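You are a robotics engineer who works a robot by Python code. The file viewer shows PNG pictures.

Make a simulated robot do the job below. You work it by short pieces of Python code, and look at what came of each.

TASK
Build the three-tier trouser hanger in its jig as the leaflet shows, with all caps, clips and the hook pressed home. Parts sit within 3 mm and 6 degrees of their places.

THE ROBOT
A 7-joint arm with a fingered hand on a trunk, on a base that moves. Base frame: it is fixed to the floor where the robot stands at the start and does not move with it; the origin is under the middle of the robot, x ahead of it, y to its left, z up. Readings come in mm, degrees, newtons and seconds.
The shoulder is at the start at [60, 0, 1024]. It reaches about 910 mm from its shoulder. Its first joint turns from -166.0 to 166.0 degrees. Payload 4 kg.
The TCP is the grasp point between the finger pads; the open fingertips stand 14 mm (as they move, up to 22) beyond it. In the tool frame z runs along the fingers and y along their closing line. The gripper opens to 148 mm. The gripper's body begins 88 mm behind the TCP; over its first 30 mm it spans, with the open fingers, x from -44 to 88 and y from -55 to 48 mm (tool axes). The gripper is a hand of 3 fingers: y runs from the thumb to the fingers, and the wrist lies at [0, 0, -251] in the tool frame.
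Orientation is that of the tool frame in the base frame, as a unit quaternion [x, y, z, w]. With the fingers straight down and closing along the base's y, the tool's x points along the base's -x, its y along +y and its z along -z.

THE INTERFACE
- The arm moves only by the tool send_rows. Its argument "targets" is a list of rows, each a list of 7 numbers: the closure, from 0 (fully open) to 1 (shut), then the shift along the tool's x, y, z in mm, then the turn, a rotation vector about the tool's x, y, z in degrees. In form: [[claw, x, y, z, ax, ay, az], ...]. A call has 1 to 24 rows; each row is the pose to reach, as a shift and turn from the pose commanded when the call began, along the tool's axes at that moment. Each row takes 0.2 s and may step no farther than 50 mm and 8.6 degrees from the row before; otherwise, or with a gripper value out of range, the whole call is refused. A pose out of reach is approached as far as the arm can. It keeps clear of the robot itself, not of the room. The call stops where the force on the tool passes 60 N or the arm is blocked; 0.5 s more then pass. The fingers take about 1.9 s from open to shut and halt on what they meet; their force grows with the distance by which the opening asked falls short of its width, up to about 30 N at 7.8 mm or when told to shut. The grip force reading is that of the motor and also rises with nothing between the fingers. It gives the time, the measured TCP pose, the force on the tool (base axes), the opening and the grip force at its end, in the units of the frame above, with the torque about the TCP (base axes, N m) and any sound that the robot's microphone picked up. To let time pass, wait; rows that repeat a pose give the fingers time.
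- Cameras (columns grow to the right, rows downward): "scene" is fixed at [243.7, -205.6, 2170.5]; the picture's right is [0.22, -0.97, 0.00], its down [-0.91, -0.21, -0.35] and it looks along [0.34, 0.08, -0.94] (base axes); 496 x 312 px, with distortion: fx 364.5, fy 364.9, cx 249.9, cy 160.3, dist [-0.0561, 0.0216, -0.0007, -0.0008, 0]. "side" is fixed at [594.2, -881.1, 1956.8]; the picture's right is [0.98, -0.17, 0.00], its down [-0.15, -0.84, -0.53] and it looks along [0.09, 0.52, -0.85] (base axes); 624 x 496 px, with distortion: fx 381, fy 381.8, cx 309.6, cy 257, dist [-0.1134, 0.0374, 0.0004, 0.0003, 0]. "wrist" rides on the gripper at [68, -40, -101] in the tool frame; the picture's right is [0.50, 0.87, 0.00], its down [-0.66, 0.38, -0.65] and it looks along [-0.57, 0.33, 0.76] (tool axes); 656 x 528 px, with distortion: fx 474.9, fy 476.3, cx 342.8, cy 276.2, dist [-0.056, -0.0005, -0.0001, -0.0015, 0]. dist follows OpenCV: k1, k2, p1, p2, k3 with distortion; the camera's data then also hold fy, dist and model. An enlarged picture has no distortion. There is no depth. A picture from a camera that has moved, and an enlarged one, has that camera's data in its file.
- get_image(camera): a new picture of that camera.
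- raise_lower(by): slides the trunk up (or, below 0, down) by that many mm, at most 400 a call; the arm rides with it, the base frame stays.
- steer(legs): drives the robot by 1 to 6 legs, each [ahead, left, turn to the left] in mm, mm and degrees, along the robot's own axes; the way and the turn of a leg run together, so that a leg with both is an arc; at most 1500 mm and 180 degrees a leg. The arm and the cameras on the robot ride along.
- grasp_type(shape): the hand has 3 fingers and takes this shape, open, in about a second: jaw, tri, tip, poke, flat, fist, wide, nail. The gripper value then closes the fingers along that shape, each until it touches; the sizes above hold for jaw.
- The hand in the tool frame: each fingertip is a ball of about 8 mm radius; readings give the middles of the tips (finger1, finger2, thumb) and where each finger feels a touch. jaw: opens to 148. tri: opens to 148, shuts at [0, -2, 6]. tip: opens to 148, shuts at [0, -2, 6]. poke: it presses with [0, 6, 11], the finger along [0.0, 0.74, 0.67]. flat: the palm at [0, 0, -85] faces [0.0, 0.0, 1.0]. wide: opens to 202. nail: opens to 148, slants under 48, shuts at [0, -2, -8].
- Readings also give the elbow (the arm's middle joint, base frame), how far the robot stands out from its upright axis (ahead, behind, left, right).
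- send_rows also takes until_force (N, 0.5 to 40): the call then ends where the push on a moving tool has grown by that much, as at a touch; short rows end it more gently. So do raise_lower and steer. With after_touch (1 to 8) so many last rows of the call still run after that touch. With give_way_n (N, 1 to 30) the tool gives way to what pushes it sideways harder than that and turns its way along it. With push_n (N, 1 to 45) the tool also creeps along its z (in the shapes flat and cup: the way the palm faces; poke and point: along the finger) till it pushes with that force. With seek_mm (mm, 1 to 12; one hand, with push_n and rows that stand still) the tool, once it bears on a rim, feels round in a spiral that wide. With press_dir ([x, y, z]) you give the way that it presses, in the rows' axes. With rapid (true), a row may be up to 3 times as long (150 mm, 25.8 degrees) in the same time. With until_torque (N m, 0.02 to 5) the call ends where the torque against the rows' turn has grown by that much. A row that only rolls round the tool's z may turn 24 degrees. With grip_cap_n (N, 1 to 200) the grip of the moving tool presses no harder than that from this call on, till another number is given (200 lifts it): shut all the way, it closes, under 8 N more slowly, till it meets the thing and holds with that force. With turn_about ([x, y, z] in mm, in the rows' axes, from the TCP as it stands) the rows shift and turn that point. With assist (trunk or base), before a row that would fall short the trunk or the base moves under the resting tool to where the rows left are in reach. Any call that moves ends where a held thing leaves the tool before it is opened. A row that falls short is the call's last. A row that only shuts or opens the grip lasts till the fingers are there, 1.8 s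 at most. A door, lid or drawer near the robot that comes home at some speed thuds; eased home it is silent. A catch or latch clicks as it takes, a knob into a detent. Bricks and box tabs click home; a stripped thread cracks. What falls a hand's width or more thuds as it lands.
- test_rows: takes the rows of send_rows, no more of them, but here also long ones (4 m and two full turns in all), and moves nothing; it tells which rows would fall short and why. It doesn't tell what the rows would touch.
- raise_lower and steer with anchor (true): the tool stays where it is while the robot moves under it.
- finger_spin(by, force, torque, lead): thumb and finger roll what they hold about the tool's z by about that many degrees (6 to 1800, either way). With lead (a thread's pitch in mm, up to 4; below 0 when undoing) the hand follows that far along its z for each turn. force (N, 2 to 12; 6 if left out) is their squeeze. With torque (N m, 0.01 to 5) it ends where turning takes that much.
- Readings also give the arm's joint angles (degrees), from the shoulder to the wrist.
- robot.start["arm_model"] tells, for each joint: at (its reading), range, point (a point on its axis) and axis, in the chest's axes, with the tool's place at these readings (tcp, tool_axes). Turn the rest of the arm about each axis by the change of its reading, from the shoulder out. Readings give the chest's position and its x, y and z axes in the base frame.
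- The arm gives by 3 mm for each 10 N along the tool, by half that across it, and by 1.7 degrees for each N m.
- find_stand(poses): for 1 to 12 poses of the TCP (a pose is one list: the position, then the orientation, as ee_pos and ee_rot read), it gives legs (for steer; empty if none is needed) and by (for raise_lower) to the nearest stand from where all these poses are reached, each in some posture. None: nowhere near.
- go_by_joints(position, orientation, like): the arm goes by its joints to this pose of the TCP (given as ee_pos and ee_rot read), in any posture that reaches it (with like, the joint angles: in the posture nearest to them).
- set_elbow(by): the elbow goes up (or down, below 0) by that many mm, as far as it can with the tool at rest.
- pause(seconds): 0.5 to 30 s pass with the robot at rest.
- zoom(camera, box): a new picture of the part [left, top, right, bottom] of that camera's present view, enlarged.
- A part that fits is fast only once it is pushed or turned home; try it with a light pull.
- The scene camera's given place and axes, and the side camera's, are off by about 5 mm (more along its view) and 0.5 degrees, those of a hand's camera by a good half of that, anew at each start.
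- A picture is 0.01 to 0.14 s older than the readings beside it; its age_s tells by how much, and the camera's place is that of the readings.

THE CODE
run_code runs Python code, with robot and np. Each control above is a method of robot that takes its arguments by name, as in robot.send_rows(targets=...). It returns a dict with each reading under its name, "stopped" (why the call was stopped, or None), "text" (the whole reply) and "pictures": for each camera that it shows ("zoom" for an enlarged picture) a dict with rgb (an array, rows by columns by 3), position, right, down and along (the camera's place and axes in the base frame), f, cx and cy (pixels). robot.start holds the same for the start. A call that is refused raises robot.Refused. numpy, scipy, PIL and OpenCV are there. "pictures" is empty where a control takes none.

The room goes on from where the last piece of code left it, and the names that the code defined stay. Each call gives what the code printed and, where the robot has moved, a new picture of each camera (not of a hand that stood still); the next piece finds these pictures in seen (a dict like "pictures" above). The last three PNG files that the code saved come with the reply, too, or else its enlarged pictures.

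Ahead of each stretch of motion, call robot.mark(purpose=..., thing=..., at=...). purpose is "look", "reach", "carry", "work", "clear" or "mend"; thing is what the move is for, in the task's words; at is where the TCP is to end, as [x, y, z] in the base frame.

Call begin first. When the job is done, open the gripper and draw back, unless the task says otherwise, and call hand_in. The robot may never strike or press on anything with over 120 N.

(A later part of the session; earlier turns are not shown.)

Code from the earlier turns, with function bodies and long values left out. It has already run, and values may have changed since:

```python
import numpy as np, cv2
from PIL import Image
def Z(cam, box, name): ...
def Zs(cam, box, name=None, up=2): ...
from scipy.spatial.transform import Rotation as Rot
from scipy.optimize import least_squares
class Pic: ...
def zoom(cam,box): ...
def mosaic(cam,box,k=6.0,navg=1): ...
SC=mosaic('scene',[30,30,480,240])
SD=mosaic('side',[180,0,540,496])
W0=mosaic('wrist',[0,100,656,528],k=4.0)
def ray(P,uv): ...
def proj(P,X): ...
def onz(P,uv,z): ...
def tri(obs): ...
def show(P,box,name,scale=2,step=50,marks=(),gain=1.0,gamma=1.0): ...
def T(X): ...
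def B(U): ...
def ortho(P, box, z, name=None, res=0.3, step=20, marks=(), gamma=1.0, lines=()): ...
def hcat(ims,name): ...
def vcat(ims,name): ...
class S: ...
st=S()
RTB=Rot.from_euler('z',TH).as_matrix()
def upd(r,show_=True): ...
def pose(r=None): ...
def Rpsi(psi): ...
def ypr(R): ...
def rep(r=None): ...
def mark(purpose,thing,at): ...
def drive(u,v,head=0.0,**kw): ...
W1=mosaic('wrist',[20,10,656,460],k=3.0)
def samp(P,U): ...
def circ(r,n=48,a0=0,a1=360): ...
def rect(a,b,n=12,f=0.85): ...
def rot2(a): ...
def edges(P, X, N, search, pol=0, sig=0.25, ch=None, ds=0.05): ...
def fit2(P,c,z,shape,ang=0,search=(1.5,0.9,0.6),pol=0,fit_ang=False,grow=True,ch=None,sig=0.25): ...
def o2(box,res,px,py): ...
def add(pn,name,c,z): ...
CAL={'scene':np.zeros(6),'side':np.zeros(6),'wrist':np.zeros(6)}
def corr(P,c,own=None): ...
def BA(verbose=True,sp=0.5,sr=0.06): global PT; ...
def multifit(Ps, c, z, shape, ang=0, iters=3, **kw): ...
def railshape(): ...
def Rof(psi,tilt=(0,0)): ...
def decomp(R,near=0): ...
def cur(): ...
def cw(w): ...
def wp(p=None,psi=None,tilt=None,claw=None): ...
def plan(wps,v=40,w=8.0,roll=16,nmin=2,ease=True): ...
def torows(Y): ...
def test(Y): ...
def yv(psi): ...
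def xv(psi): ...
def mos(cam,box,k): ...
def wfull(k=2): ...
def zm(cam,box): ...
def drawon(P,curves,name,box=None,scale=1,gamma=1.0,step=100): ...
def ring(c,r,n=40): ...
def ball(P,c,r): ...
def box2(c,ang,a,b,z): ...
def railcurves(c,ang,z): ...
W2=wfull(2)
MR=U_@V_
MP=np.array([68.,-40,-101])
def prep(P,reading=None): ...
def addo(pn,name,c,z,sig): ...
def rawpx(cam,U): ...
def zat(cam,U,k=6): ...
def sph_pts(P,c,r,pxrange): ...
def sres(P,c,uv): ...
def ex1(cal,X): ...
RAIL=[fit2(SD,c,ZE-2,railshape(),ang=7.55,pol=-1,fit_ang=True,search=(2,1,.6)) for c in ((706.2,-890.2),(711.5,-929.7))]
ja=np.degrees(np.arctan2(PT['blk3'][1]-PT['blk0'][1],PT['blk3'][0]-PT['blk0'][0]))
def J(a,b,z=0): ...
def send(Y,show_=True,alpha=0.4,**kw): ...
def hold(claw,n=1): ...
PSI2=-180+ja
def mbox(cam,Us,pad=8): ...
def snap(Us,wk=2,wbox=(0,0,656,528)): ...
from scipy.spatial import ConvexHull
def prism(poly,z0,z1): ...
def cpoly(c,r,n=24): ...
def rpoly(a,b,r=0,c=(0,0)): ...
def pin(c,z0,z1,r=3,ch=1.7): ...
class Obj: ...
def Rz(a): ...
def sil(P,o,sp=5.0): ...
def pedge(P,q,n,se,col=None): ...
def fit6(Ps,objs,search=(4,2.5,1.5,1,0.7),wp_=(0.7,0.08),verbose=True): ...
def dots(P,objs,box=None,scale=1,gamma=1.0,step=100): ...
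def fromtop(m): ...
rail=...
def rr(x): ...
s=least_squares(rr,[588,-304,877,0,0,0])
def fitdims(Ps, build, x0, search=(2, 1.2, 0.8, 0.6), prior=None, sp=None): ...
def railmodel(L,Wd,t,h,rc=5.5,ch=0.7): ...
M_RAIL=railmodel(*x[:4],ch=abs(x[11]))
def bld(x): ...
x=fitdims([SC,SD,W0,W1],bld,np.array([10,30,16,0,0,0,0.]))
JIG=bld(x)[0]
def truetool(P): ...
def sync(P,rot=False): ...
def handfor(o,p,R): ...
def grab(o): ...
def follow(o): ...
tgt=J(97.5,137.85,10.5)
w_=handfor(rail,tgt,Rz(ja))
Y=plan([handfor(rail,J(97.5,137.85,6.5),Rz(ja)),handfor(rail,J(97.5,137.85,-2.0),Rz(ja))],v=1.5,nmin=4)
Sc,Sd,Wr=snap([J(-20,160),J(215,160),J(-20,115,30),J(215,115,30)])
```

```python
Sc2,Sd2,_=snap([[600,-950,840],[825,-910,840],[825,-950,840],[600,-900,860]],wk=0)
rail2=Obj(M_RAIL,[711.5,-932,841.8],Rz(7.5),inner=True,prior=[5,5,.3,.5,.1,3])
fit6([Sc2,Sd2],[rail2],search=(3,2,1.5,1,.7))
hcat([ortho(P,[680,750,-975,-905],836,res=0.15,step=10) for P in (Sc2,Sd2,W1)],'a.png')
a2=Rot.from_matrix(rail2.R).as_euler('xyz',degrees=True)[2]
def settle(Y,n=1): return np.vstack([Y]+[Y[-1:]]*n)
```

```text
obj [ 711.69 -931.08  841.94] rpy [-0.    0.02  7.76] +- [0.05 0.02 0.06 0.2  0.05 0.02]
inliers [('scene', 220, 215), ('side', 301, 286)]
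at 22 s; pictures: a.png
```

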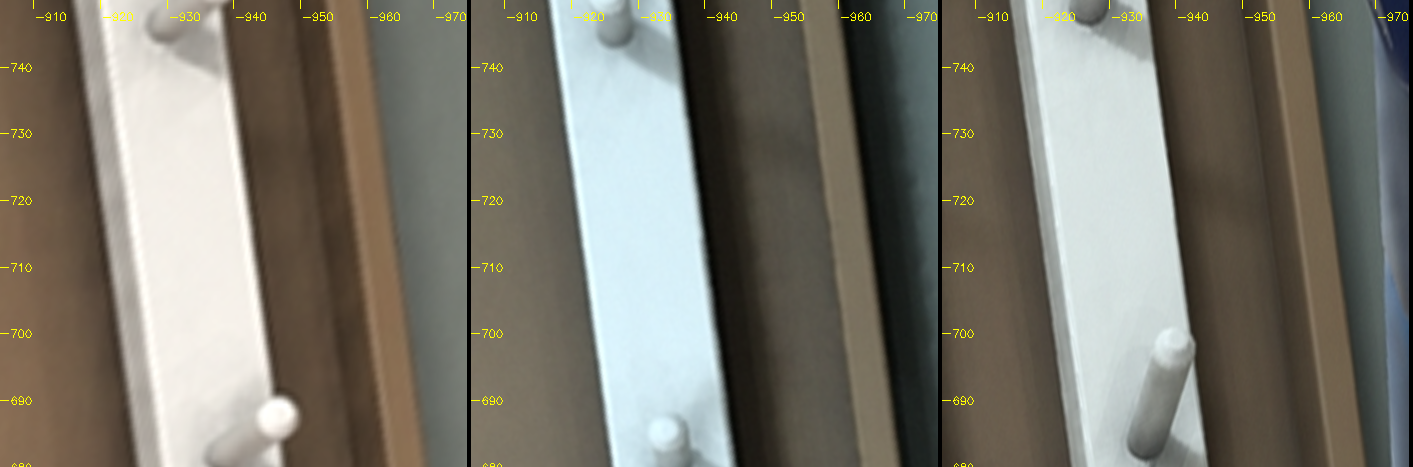

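```python
x=cur()
mark('clear','first side rail',[x[0],x[1],900])
r=send(hold(cw(38)),alpha=0,show_=False)
PSI=a2-180; g=np.r_[rail2.p[:2],843.3]+6.5*yv(PSI)
mark('reach','second side rail',g)
Y=plan([wp([x[0],x[1]-1,885]),wp([x[0]+12,x[1]-70,925],None,(2,0)),wp([g[0]-10,g[1]+60,918],PSI,(0,0)),wp([g[0],g[1],890]),wp([g[0],g[1],878])],v=45)
print(len(Y)); r=send(settle(Y))
Wr=wfull(2)
rail2.free=False; rail2.keep=lambda P,V:(np.abs(V[:,0])>0)
fit6([Wr],[rail2],search=(4,3,2,1,.7),wp_=(2,.08)); sync(Wr)
Image.fromarray(dots(Wr,[rail2])).save('a.png')
```

```text
20
t 27.9 pos [ 713.07 -939.65  876.6 ] yaw/lean [-172.19   -0.11    0.  ] F [0.67 0.26 0.3 ] Tq [0.01 0.02 0.01] w 38.8 g 0.0 stop None
   tips [[23.6, 13.1, 6.4], [-24.4, 13.6, 5.6], [0.0, -27.3, 5.4]] elbow [ 479.62 -718.32 1172.4 ] q [15.3, 59.4, -39.4, 53.4, 34.1, 76.8, 35.3] chest [ 130.63 -616.19 1023.4 ]
    {"joints allow a turn about the tool's z of": [140.0, -230.0]}
   reading-aim [ 0.5  -2.14 -1.4 ] [0.   0.11 0.05]
wrist own [ 0.24  1.14 -1.03] [-0.01  0.06  0.12]
inliers [('wrist', 271, 261)]
true-belief [ 0.94 -0.57 -1.66] [-0.01  0.11  0.26]
at 28 s; pictures: scene, wrist, side, a.png
```

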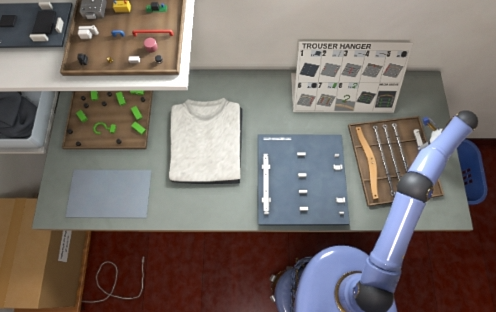

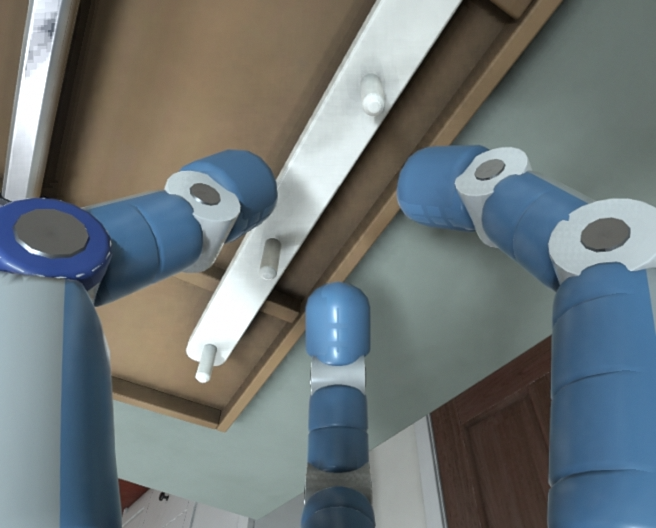

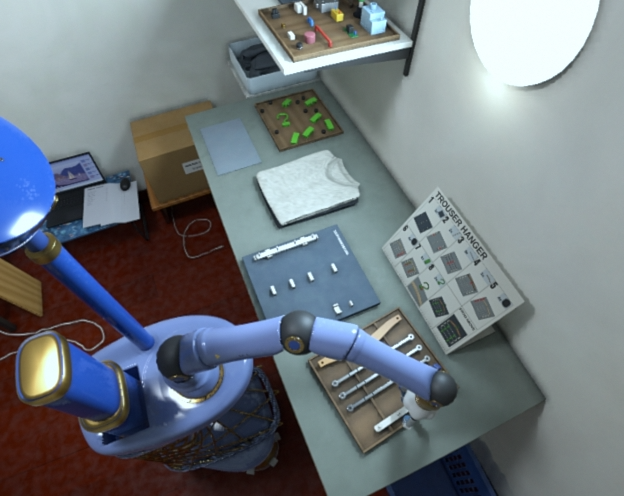

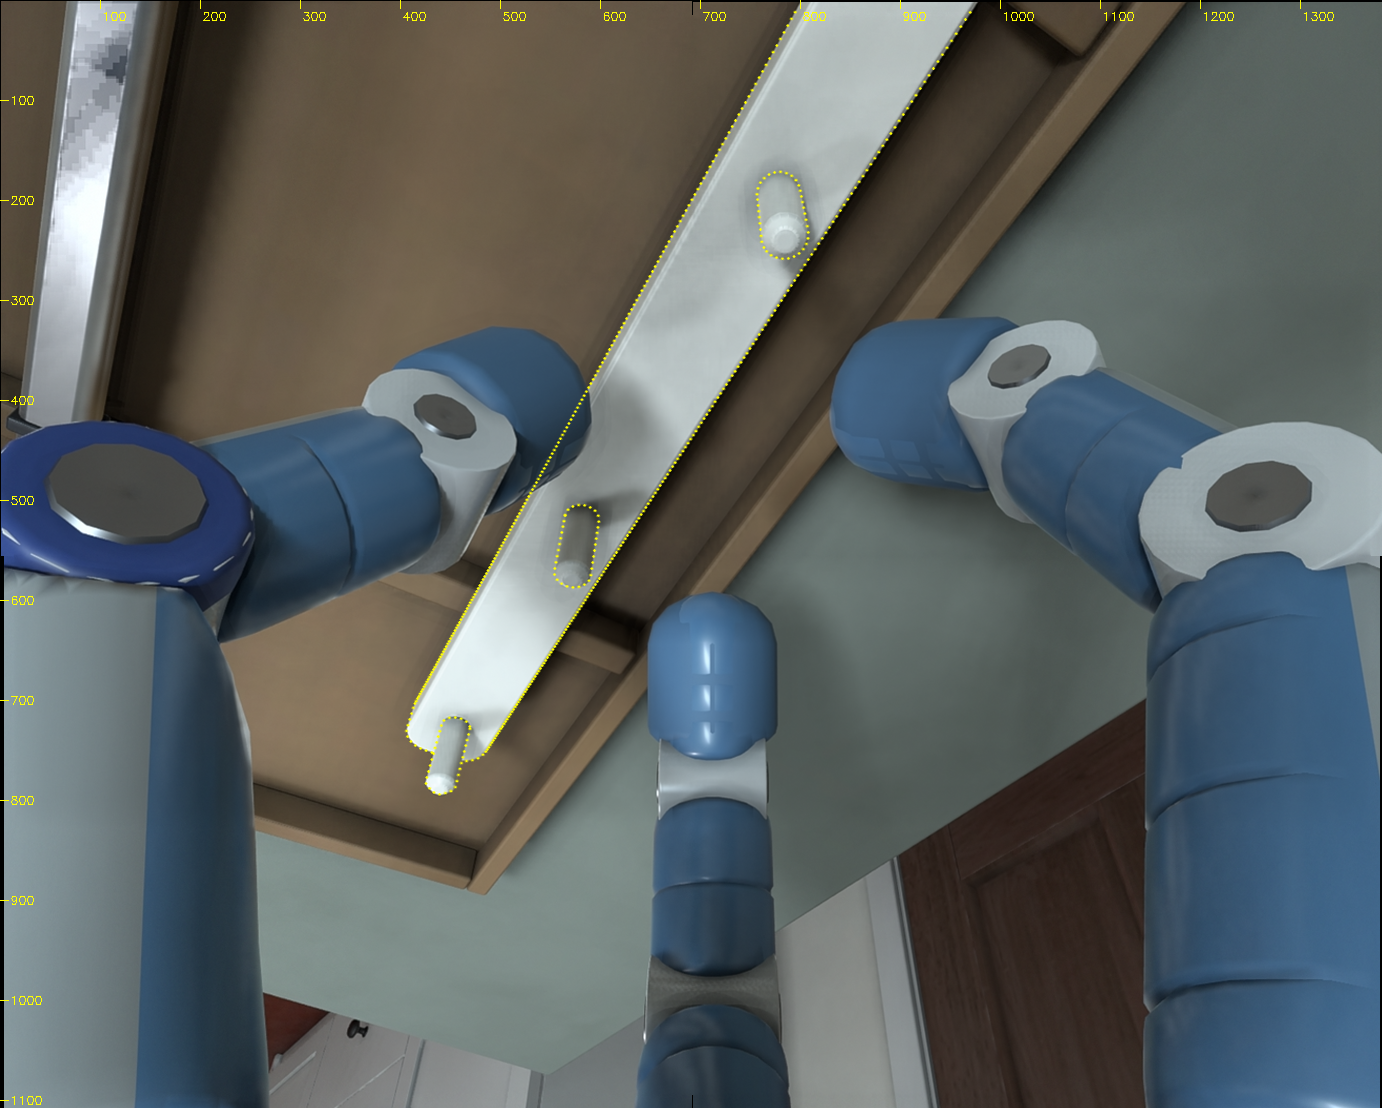

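```python
def close(cap=18,n=4,claw=1.0):
    r=send(hold(claw,n),grip_cap_n=cap,alpha=0,show_=False)
    k=0
    while r['grasp_force']<0.7*min(cap,25) and k<3: r=upd(robot.pause(seconds=0.5),False); k+=1
    rep(); return r
r=send(plan([wp([g[0],g[1],862],PSI,(0,0)),wp(g)],v=8),until_force=4,alpha=0)
if not r['stopped']:
    r=close(18)
    if r['grasp_force']>10:
        c=J(97.5,-137.85); h=np.r_[c[:2],874]+9*yv(PSI2)
        mark('carry','second side rail',[h[0],h[1],855])
        x=cur()
        Y=plan([wp([x[0],x[1],872]),wp([x[0]-15,x[1]+50,908]),wp([h[0]+18,h[1]-55,906],PSI2+1),wp([h[0],h[1],885],PSI2),wp(h)],v=40)
        print(len(Y)); r=send(settle(Y))
```

```text
t 29.7 pos [ 711.47 -936.73  846.  ] yaw/lean [-172.19   -0.11    0.  ] F [-0.37  1.11  0.3 ] Tq [ 0.02  0.01 -0.02] w 38.8 g 0.1 stop None
   tips [[23.6, 13.1, 6.4], [-24.4, 13.6, 5.6], [0.0, -27.3, 5.4]] elbow [ 484.14 -713.7  1164.2 ] q [14.7, 60.8, -38.4, 56.1, 34.6, 72.8, 34.6] chest [ 130.73 -616.22 1023.4 ]
    {"joints allow a turn about the tool's z of": [150.0, -230.0]}
   reading-aim [-1.1   0.79  2.7 ] [0.   0.11 0.05]
t 31.4 pos [ 711.43 -936.93  846.2 ] yaw/lean [-172.19    0.      0.  ] F [-0.4  0.5  0.7] Tq [ 0.01 -0.01  0.01] w 21.3 g 17.6 stop None
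   tips [[5.1, 6.2, 1.5], [-7.2, 6.6, 0.8], [-0.6, -19.3, 5.9]] elbow [ 484.14 -713.7  1164.2 ] q [14.7, 60.8, -38.4, 56.2, 34.6, 72.7, 34.6] chest [ 130.73 -616.22 1023.4 ]
    {'mean force': [-0.15, 0.07, -0.06], 'touch': [[3.8, 5.4, 2.4], [-2.3, 6.1, 1.8], [0.1, -15.2, 5.2]], "joints allow a turn about the tool's z of": [150.0, -230.0]}
14
t 34.6 pos [ 589.1  -590.46  874.8 ] yaw/lean [-179.96    0.34   -0.04] F [-0.59  0.13 -0.3 ] Tq [ 0.01 -0.01  0.04] w 21.2 g 17.0 stop None
   tips [[5.1, 6.2, 1.5], [-5.0, 7.2, 1.3], [0.0, -20.0, 6.3]] elbow [ 331.04 -516.1  1315.5 ] q [-44.4, 26.7, -49.0, 116.2, 26.9, 48.4, 70.1] chest [ 130.58 -616.39 1025.5 ]
    {'touch': [[2.9, 5.0, 1.7], [-2.8, 4.9, 1.6], [0.0, -14.9, 5.6]], "joints allow a turn about the tool's z of": [130.0, -320.0]}
   reading-aim [-1.05  0.55  0.8 ] [-0.04 -0.34 -0.02]
at 35 s; pictures: scene, wrist, side
```

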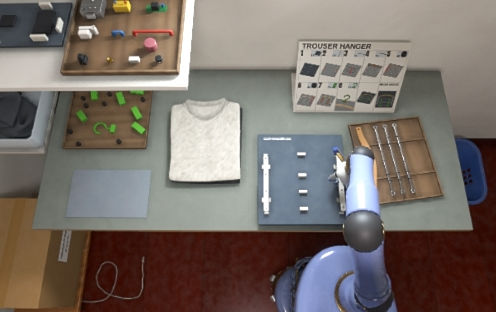

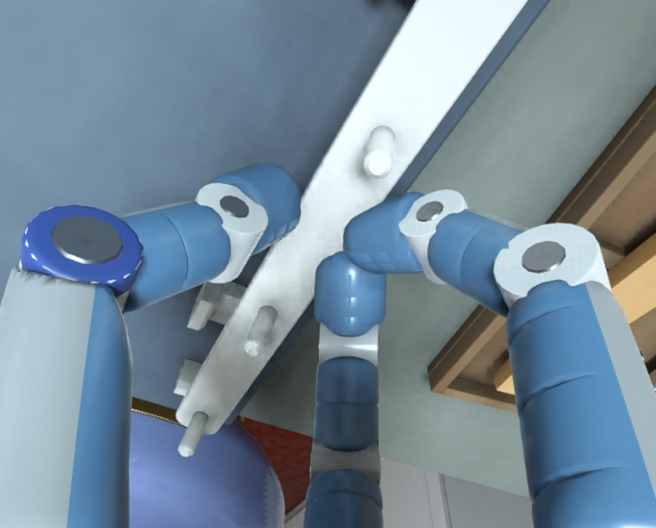

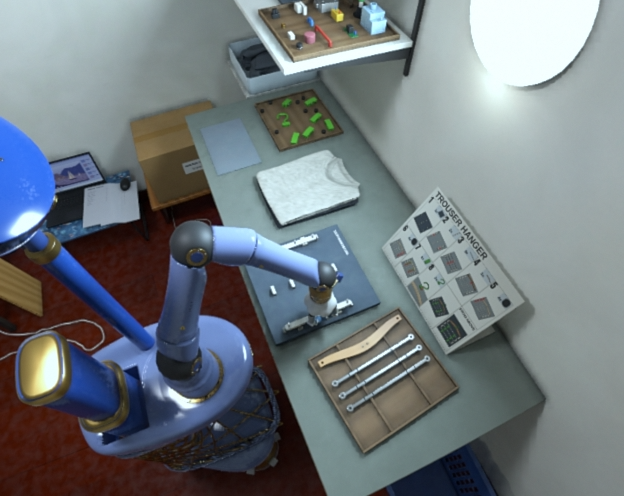

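```python
RU=[J(-20,-160),J(215,-160),J(-20,-115,30),J(215,-115,30)]
Sc,Sd,Wr=snap(RU)
def pnp(model_pts,obs,x0):
    def rr(x):
        R=Rot.from_euler('xyz',x[3:],degrees=True).as_matrix()
        return np.concatenate([proj(P,B(x[:3]+R@np.array(m,float)))-q for (P,q),m in zip(obs,model_pts)])
    s=least_squares(rr,x0); print('pnp',s.x,np.abs(s.fun).max()); return s.x[:3],Rot.from_euler('xyz',s.x[3:],degrees=True).as_matrix()
def raw2pic(P,q):
    K=np.array([[474.9,0,342.8],[0,476.3,276.2],[0,0,1]]); n=cv2.undistortPoints(np.array([[q]],float),K,np.array([-0.056,-0.0005,-0.0001,-0.0015,0]))[0,0]
    return n*P.f+[P.cx,P.cy]
p,R=pnp([(32.5,0,16.75),(-32.5,0,16.75),(-97.5,0,16.75),(32.5,0,0),(-32.5,0,0),(-97.5,0,0)],[(Wr,raw2pic(Wr,q)) for q in((377,166),(253,351),(185,452),(383,139),(268,314),(201,416))],[590,-582,875,0,0,0])
rail2=Obj(M_RAIL,p,R,inner=True,keep=lambda P,V:(np.abs(V[:,0])>24))
fit6([Sc,Sd,Wr],[rail2,JIG],search=(3,2,1.5,1,.7),wp_=(1.5,.08))
hcat([dots(Wr,[rail2,JIG],[250,0,1200,1000]),np.vstack([dots(Sd,[rail2,JIG],[0,0,560,330],1.5),dots(Sc,[rail2,JIG],[0,0,560,470],1.5)])],'a.png')
```

```text
pnp [ 587.66 -584.82  872.05  -10.18   -0.21    0.4 ] 2.964318516688195
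obj [ 589.44 -583.82  874.07] rpy [-9.12 -0.47  0.47] +- [0.07 0.03 0.1  0.22 0.06 0.02]
wrist own [1.34 0.43 0.95] [-0.    0.01 -0.03]
inliers [('scene', 145, 115), ('side', 180, 166), ('side', 11, 10), ('wrist', 279, 236)]
at 35 s; pictures: a.png
```

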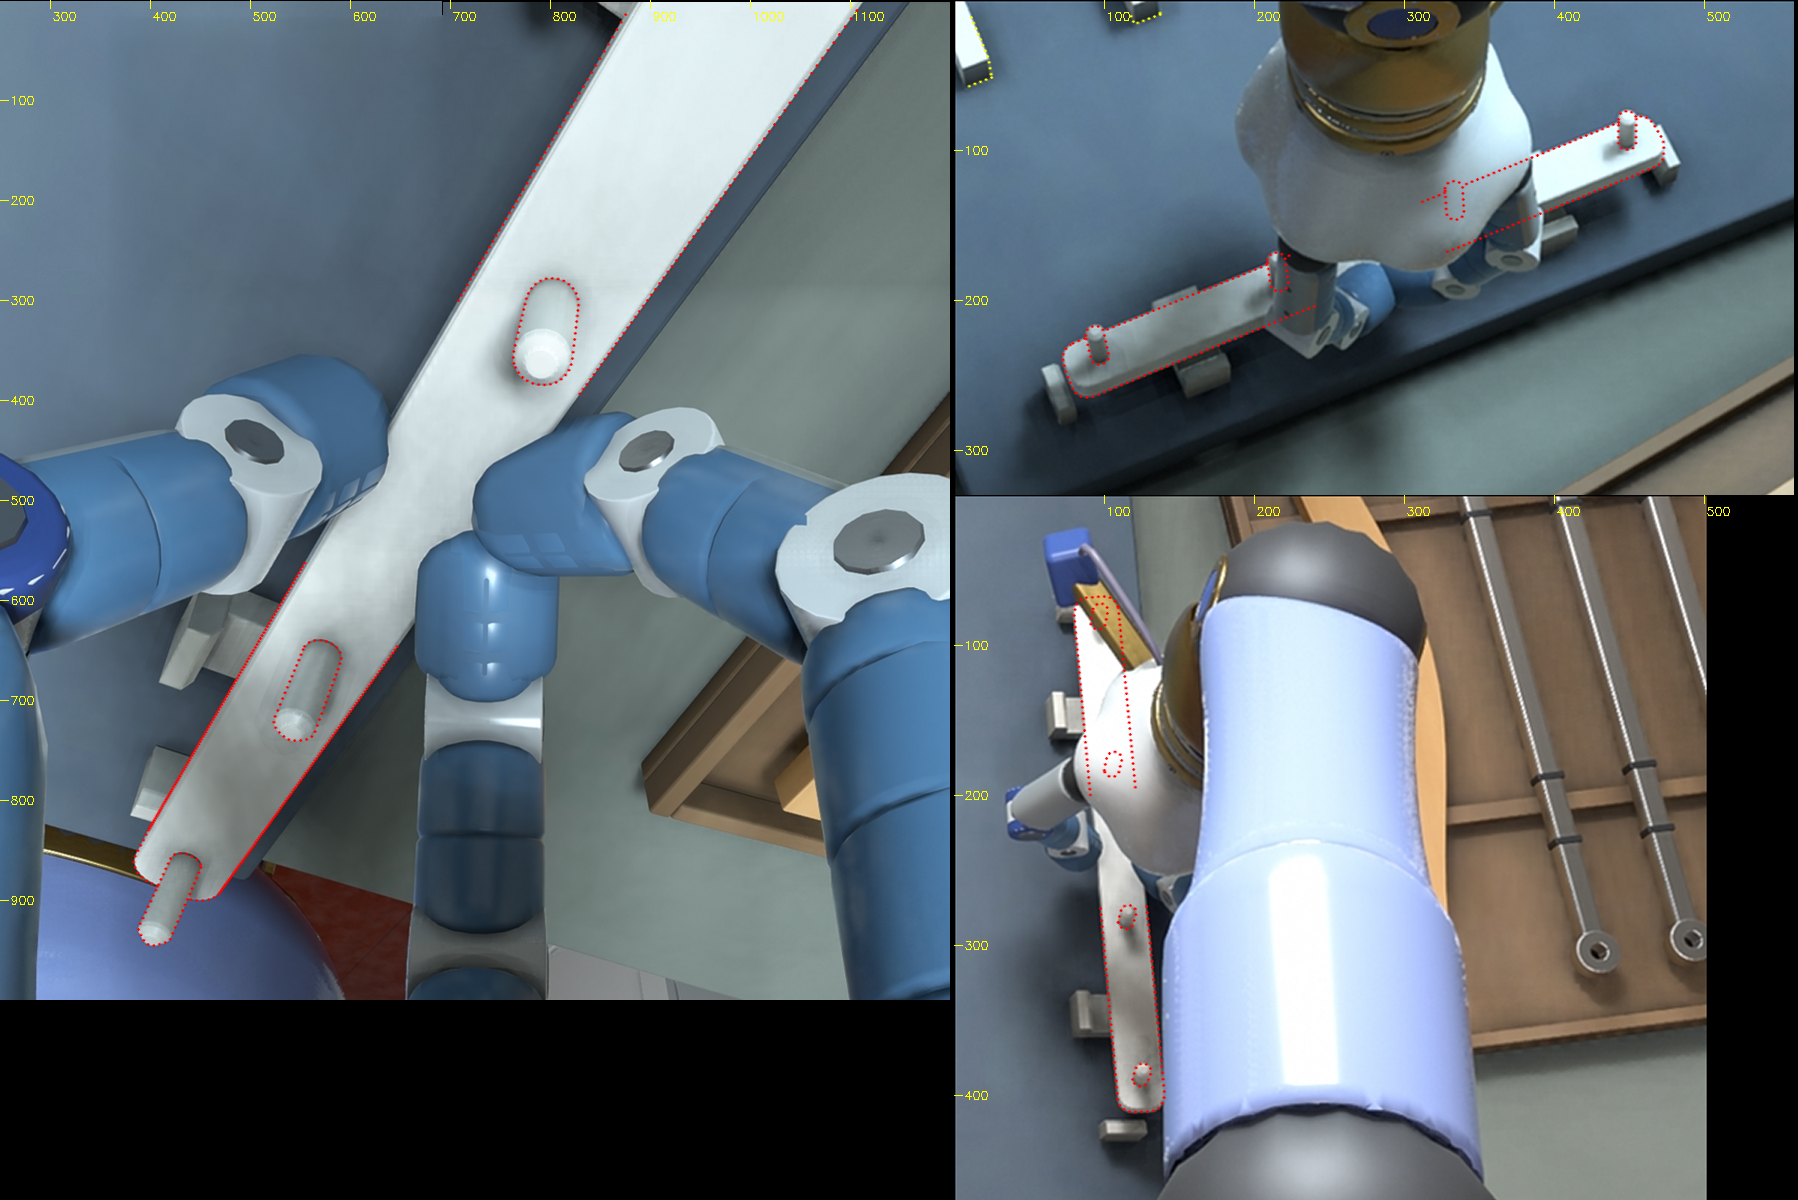

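```python
def sync(P,k=1.0):
    p,R=truetool(P); x=cur(); print('true-belief',p-x[:3],Rot.from_matrix(R@Rof(x[3],x[4:6]).T).as_rotvec(degrees=True))
    st.cmd=(x[:3]+k*(p-x[:3]),Rof(x[3],x[4:6]))
sync(Wr); grab(rail2)
tgt=J(97.5,-137.85,10.5)
r=send(settle(plan([handfor(rail2,tgt,Rz(ja))],v=4,w=2,nmin=4)),alpha=0); follow(rail2)
Sc,Sd,Wr=snap(RU)
fit6([Sc,Sd,Wr],[rail2,JIG],search=(3,2,1.5,1,.7),wp_=(1.5,.08)); print(tgt); sync(Wr)
hcat([dots(Wr,[rail2,JIG],[250,0,1200,1000],.8),dots(Sd,[rail2,JIG],[0,0,560,330],1.5)],'a.png')
```

```text
true-belief [1.11 0.79 1.32] [ 0.01 -0.26 -0.  ]
t 36.3 pos [ 591.47 -588.12  866.6 ] yaw/lean [179.6   -0.22   9.15] F [-0.13  0.34 -1.1 ] Tq [0.   0.05 0.  ] w 21.0 g 18.1 stop None
   tips [[5.1, 6.2, 1.5], [-5.4, 7.3, 1.9], [-0.2, -18.8, 5.8]] elbow [ 350.62 -537.02 1314.3 ] q [-34.3, 26.9, -43.3, 116.2, 36.0, 50.9, 59.5] chest [ 130.73 -616.22 1025.5 ]
    {'touch': [[2.4, 4.9, 1.8], [-3.1, 5.0, 2.5], [0.0, -14.9, 4.8]], "joints allow a turn about the tool's z of": [140.0, -320.0]}
   reading-aim [-0.05  0.24 -0.11] [ 0.04 -0.16 -0.07]
obj [ 591.02 -581.97  865.95] rpy [ 0.17 -0.21 -0.47] +- [0.06 0.03 0.08 0.24 0.06 0.02]
wrist own [ 0.97  0.24 -0.31] [-0.    0.03  0.01]
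inliers [('scene', 157, 137), ('side', 188, 173), ('side', 11, 9), ('wrist', 273, 259)]
[ 590.14 -582.01  866.16]
true-belief [ 0.98  0.22 -0.06] [ 0.01 -0.15 -0.07]
at 36 s; pictures: scene, wrist, side, a.png
```

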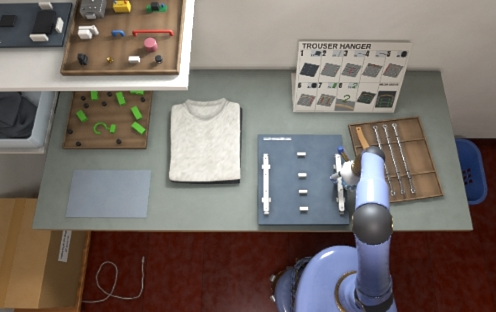

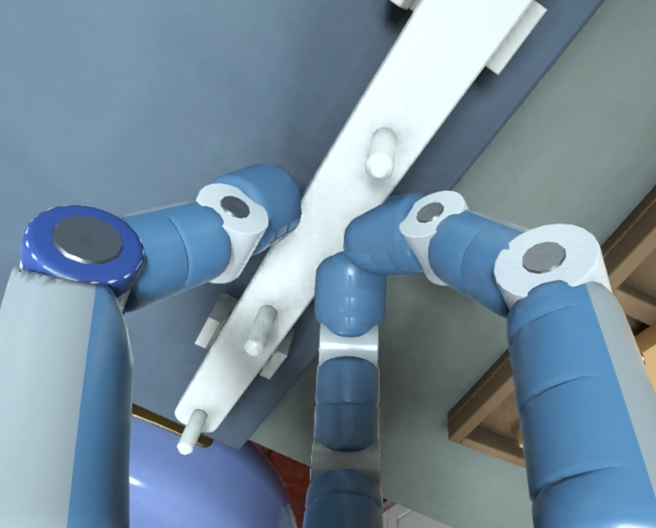

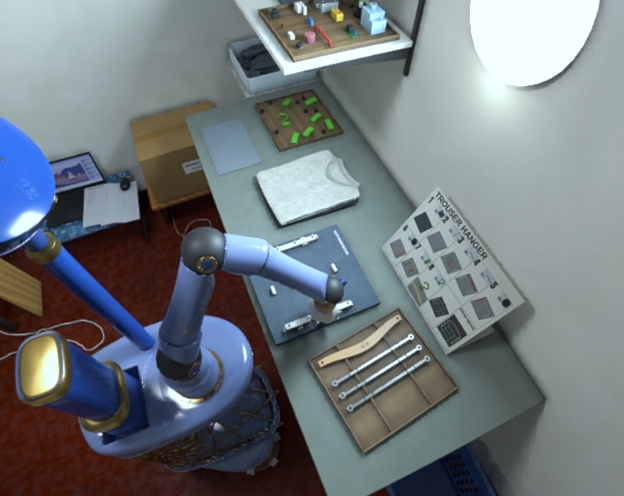

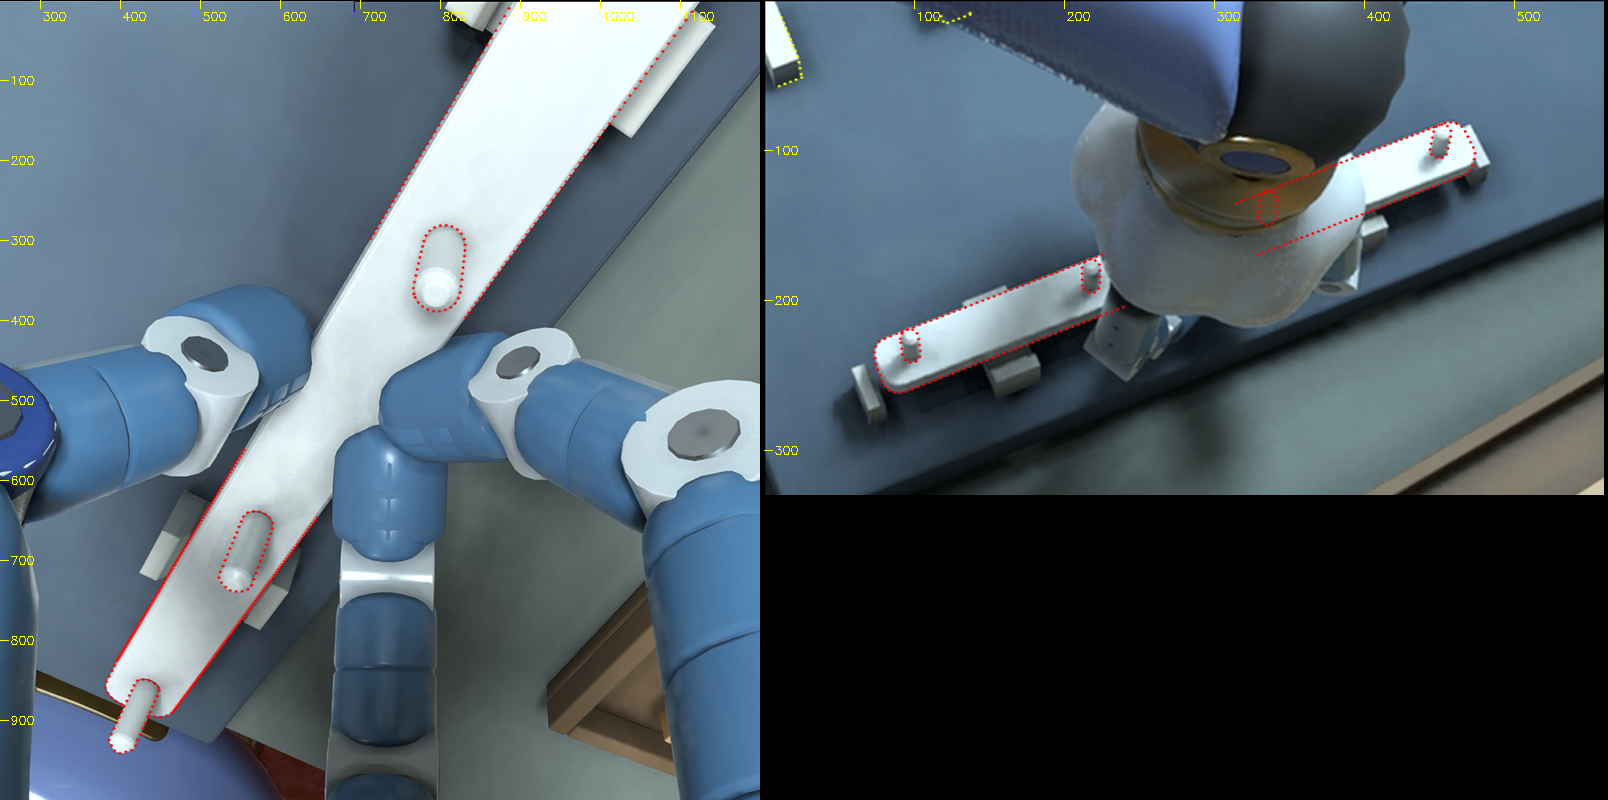

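```python
grab(rail2)
Y=plan([handfor(rail2,J(97.5,-137.85,7.5),Rz(ja)),handfor(rail2,J(97.5,-137.85,-2.0),Rz(ja))],v=1.5,nmin=4)
r=send(Y,until_force=4); follow(rail2); print(rail2.p)
Sc,Sd,Wr=snap(RU)
rail2.p=J(97.5,-137.85,0.3)
fit6([Sc,Sd,Wr],[rail2,JIG],search=(2.5,1.5,1,.7),wp_=(1.5,.08))
hcat([dots(Wr,[rail2,JIG],[250,0,1200,1000],.8),dots(Sd,[rail2,JIG],[0,0,560,330],1.5)],'a.png')
# bar sizes from the tray pictures
def barmodel(w,h,chf,te,re,zc,L=138.0):
    sec=np.array([[w/2,h/2-chf],[w/2-chf,h/2],[-w/2+chf,h/2],[-w/2,h/2-chf],[-w/2,-h/2+chf],[-w/2+chf,-h/2],[w/2-chf,-h/2],[w/2,-h/2+chf]])
    ext=lambda s,x0,x1: np.array([[x,a,b+zc] for x in(x0,x1) for a,b in s])
    return [ext(sec,-L+8,L-8)]+[prism(cpoly((s*L,0),re,32),-te,0) for s in(-1,1)]
BARS=[((PT['eye%d'%i]+PT['eye%d'%(i+3)])/2,np.degrees(np.arctan2(*(PT['eye%d'%i]-PT['eye%d'%(i+3)])[1::-1]))) for i in range(3)]
print(BARS,[np.linalg.norm(PT['eye%d'%i]-PT['eye%d'%(i+3)]) for i in range(3)])
show(W1,[370,310,900,720],'b.png',scale=2.6,step=0,gamma=.8);
```

```text
t 39.1 pos [ 590.43 -589.12  856.8 ] yaw/lean [-179.95   -0.37    9.16] F [-0.71 -0.87  0.2 ] Tq [-0.02  0.02  0.01] w 21.1 g 18.3 stop stopped in row 11: the force on the tool changed by as much as was asked; the commanded pose now lies on the row's line, as far along as the tool got
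   tips [[5.1, 6.2, 1.5], [-5.4, 7.3, 1.9], [-0.2, -18.8, 5.8]] elbow [ 354.16 -537.2  1310.  ] q [-33.3, 27.9, -42.3, 116.8, 37.1, 49.6, 57.8] chest [ 130.61 -616.29 1025.5 ]
    {'touch': [[2.9, 5.1, 1.7], [-3.2, 4.9, 0.8], [0.1, -14.8, 5.4]], "joints allow a turn about the tool's z of": [140.0, -320.0], 'stopped in row 11': "the force on the tool changed by as much as was asked; the commanded pose now lies on the row's line, as far along as the tool got"}
time: 39.1
ee_pos: [705.5, -444.9, 856.8]
ee_rot: [0.991, 0.111, -0.012, -0.079]
ft_force: [-0.5, -1.0, 0.2]
wrist_torque: [-0.02, 0.02, 0.01]
width: 21.1
grasp_force: 18.3
shape: jaw
fingertips: [[5.1, 6.2, 1.5], [-5.4, 7.3, 1.9], [-0.2, -18.8, 5.8]]
touch: [[2.9, 5.1, 1.7], [-3.2, 4.9, 0.8], [0.1,
[ 588.91 -582.96  856.09]
obj [ 589.88 -582.65  856.  ] rpy [ 0.14 -0.04  0.06] +- [0.06 0.03 0.09 0.24 0.06 0.02]
wrist own [ 0.75  0.34 -0.52] [-0.    0.01 -0.02]
inliers [('scene', 142, 111), ('side', 199, 168), ('side', 10, 8), ('wrist', 272, 264)]
[(array([ 690.34, -769.35,  842.44]), np.float64(7.499727097038493)), (array([ 695.6 , -809.06,  842.42]), np.float64(7.526880720542496)), (array([ 700.88, -848.72,  842.38]), np.float64(7.521779736172577))] [np.float64(275.8149560969924), np.float64(275.8023603722271), np.float64(275.8728550548335)]
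at 39 s; pictures: scene, wrist, side, a.png, b.png
```

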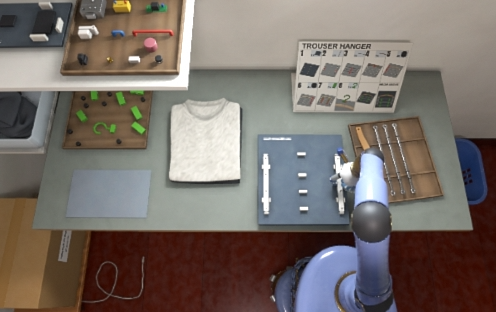

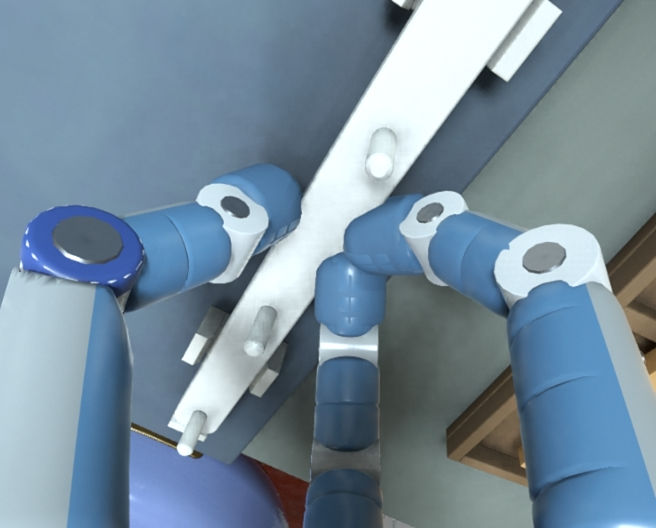

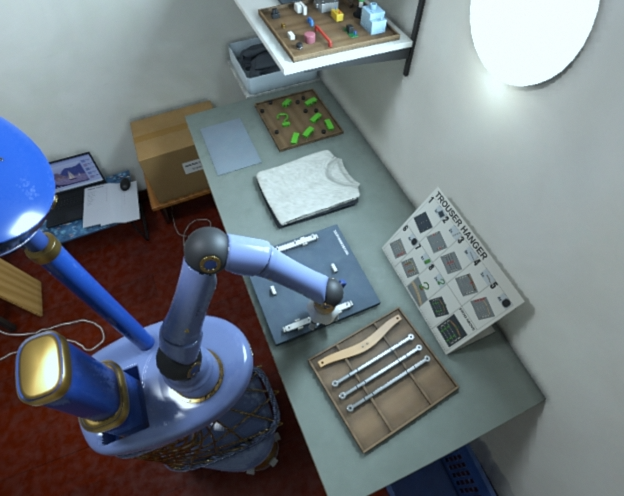

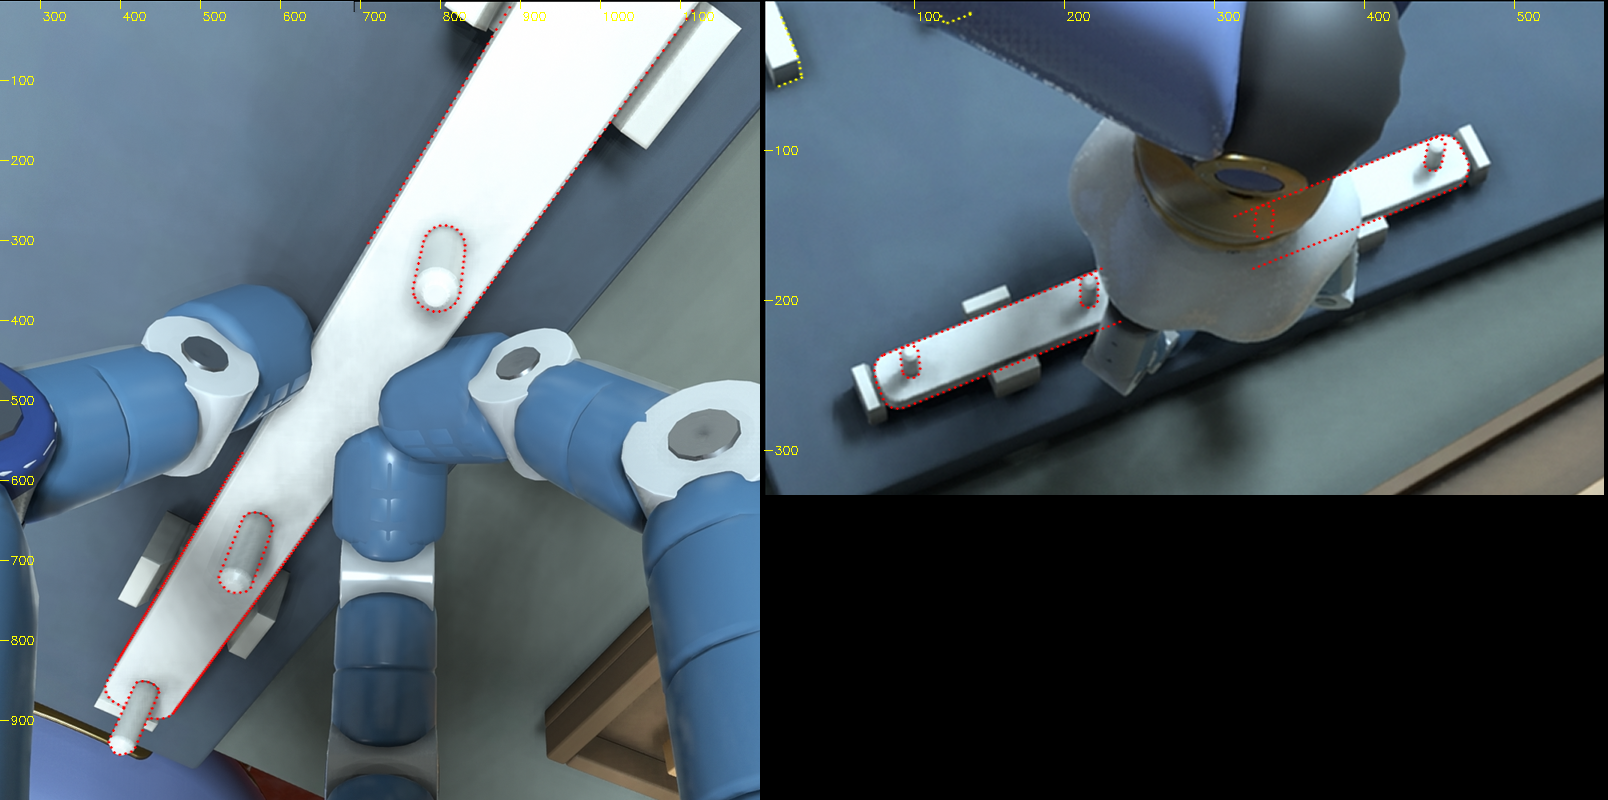

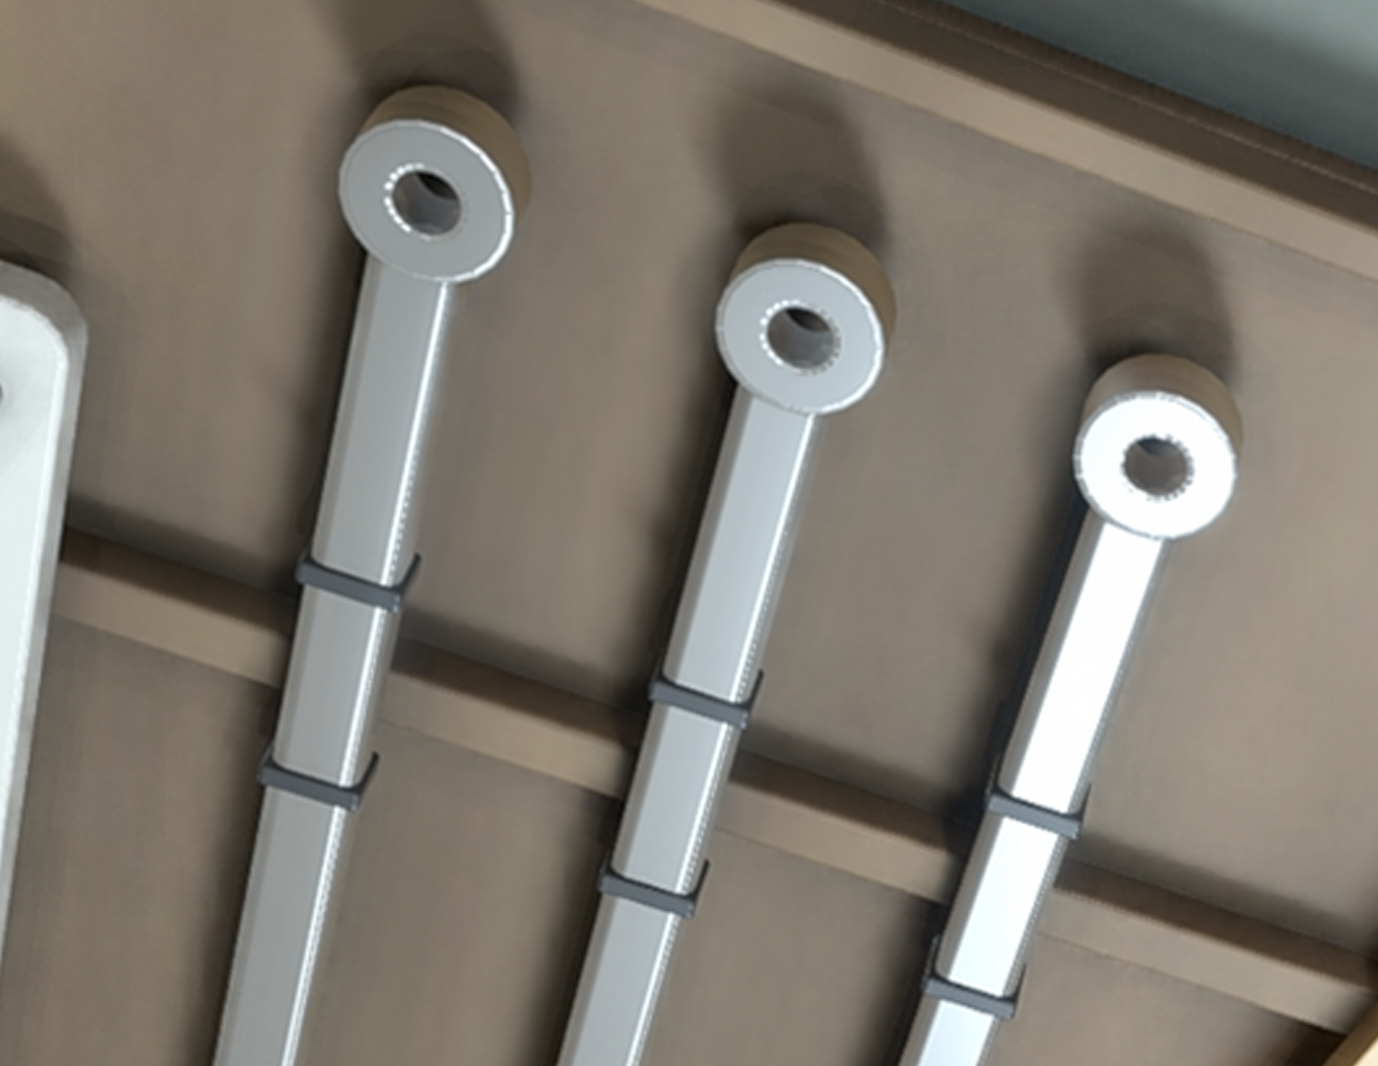

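```python
def barmodel(w=10,h=8,chf=1.5,zc=-4,re=9,L=137.9,cw_=12,ch_=10,c1=74.3,c2=102.6):
    def ext(w,h,chf,x0,x1):
        sec=np.array([[w/2,h/2-chf],[w/2-chf,h/2],[-w/2+chf,h/2],[-w/2,h/2-chf],[-w/2,-h/2+chf],[-w/2+chf,-h/2],[w/2-chf,-h/2],[w/2,-h/2+chf]])
        return np.array([[x,a,b+zc] for x in(x0,x1) for a,b in sec])
    return [ext(w,h,chf,-L+8,L-8)]+[ext(cw_,ch_,0.8,s*c-1.1,s*c+1.1) for s in(-1,1) for c in(c1,c2)]+[prism(cpoly((s*L,0),re,32),-0.3,0) for s in(-1,1)]+[prism(cpoly((s*L,0),3.7,32),-0.1,0) for s in(-1,1)]
def barkeep(P,V): return ~((np.abs(V[:,0])>128)&(V[:,2]<-0.5))
def bld(x): return [Obj(barmodel(*x[:4],re=x[4],cw_=x[5],ch_=x[6],c1=x[7],c2=x[8]),c,Rz(a),inner=True,keep=barkeep) for c,a in BARS]
xb=fitdims([SC,SD,W1,W2],bld,np.array([10,8,1.2,-4,9,12,10,74.3,102.6]),prior=[1,1,.5,.5,1,1,1,2,2])
M_BAR=bld(xb)[0].m
bars=bld(xb)
x=cur()
mark('clear','second side rail',[x[0],x[1]-4,890])
r=send(hold(cw(38)),alpha=0,show_=False)
def barhover(b):
    global PSI,g
    PSI=Rot.from_matrix(b.R).as_euler('xyz',degrees=True)[2]-180; g=np.r_[b.p[:2],842.0]+5*yv(PSI)
barhover(bars[0]); mark('reach','first bar',g)
Y=plan([wp([x[0],x[1]-4,884]),wp([x[0]+20,x[1]-45,905],None,(5,0)),wp([g[0]-15,g[1]+30,898],PSI,(0,0),cw(29)),wp([g[0],g[1],878]),wp([g[0],g[1],868])],v=35)
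print(len(Y)); r=send(settle(Y))
Wr=wfull(2)
for b in bars: b.free=False
fit6([Wr],bars,search=(4,3,2,1,.7),wp_=(2,.08)); sync(Wr,0.7)
Image.fromarray(dots(Wr,bars)).save('a.png')
```

```text
dims [ 10.15   7.4    1.5   -3.93   8.98  10.15  10.81  74.33 103.04] +- [0.04 0.71 0.36 0.05 0.02 0.11 0.24 0.09 0.09] inl 0.7562264150943396
10
t 42.7 pos [ 692.21 -772.48  867.1 ] yaw/lean [-172.19   -0.58   -0.2 ] F [0.38 0.32 0.5 ] Tq [-0.02  0.01 -0.02] w 29.7 g 0.1 stop None
   tips [[19.1, 10.9, 6.7], [-20.0, 11.1, 6.2], [-0.3, -22.8, 7.3]] elbow [ 445.95 -603.4  1244.5 ] q [-8.9, 44.8, -40.6, 85.5, 31.0, 61.8, 43.7] chest [ 130.78 -616.43 1025.5 ]
    {"joints allow a turn about the tool's z of": [150.0, -270.0]}
   reading-aim [ 1.21  1.83 -0.9 ] [-0.2   0.58  0.31]
wrist own [-0.22 -0.03 -1.06] [0.03 0.04 0.02]
inliers [('wrist', 293, 266), ('wrist', 186, 117), ('wrist', 106, 87)]
true-belief [ 0.74  0.99 -1.75] [-0.03  0.47  0.28]
at 43 s; pictures: scene, wrist, side, a.png
```

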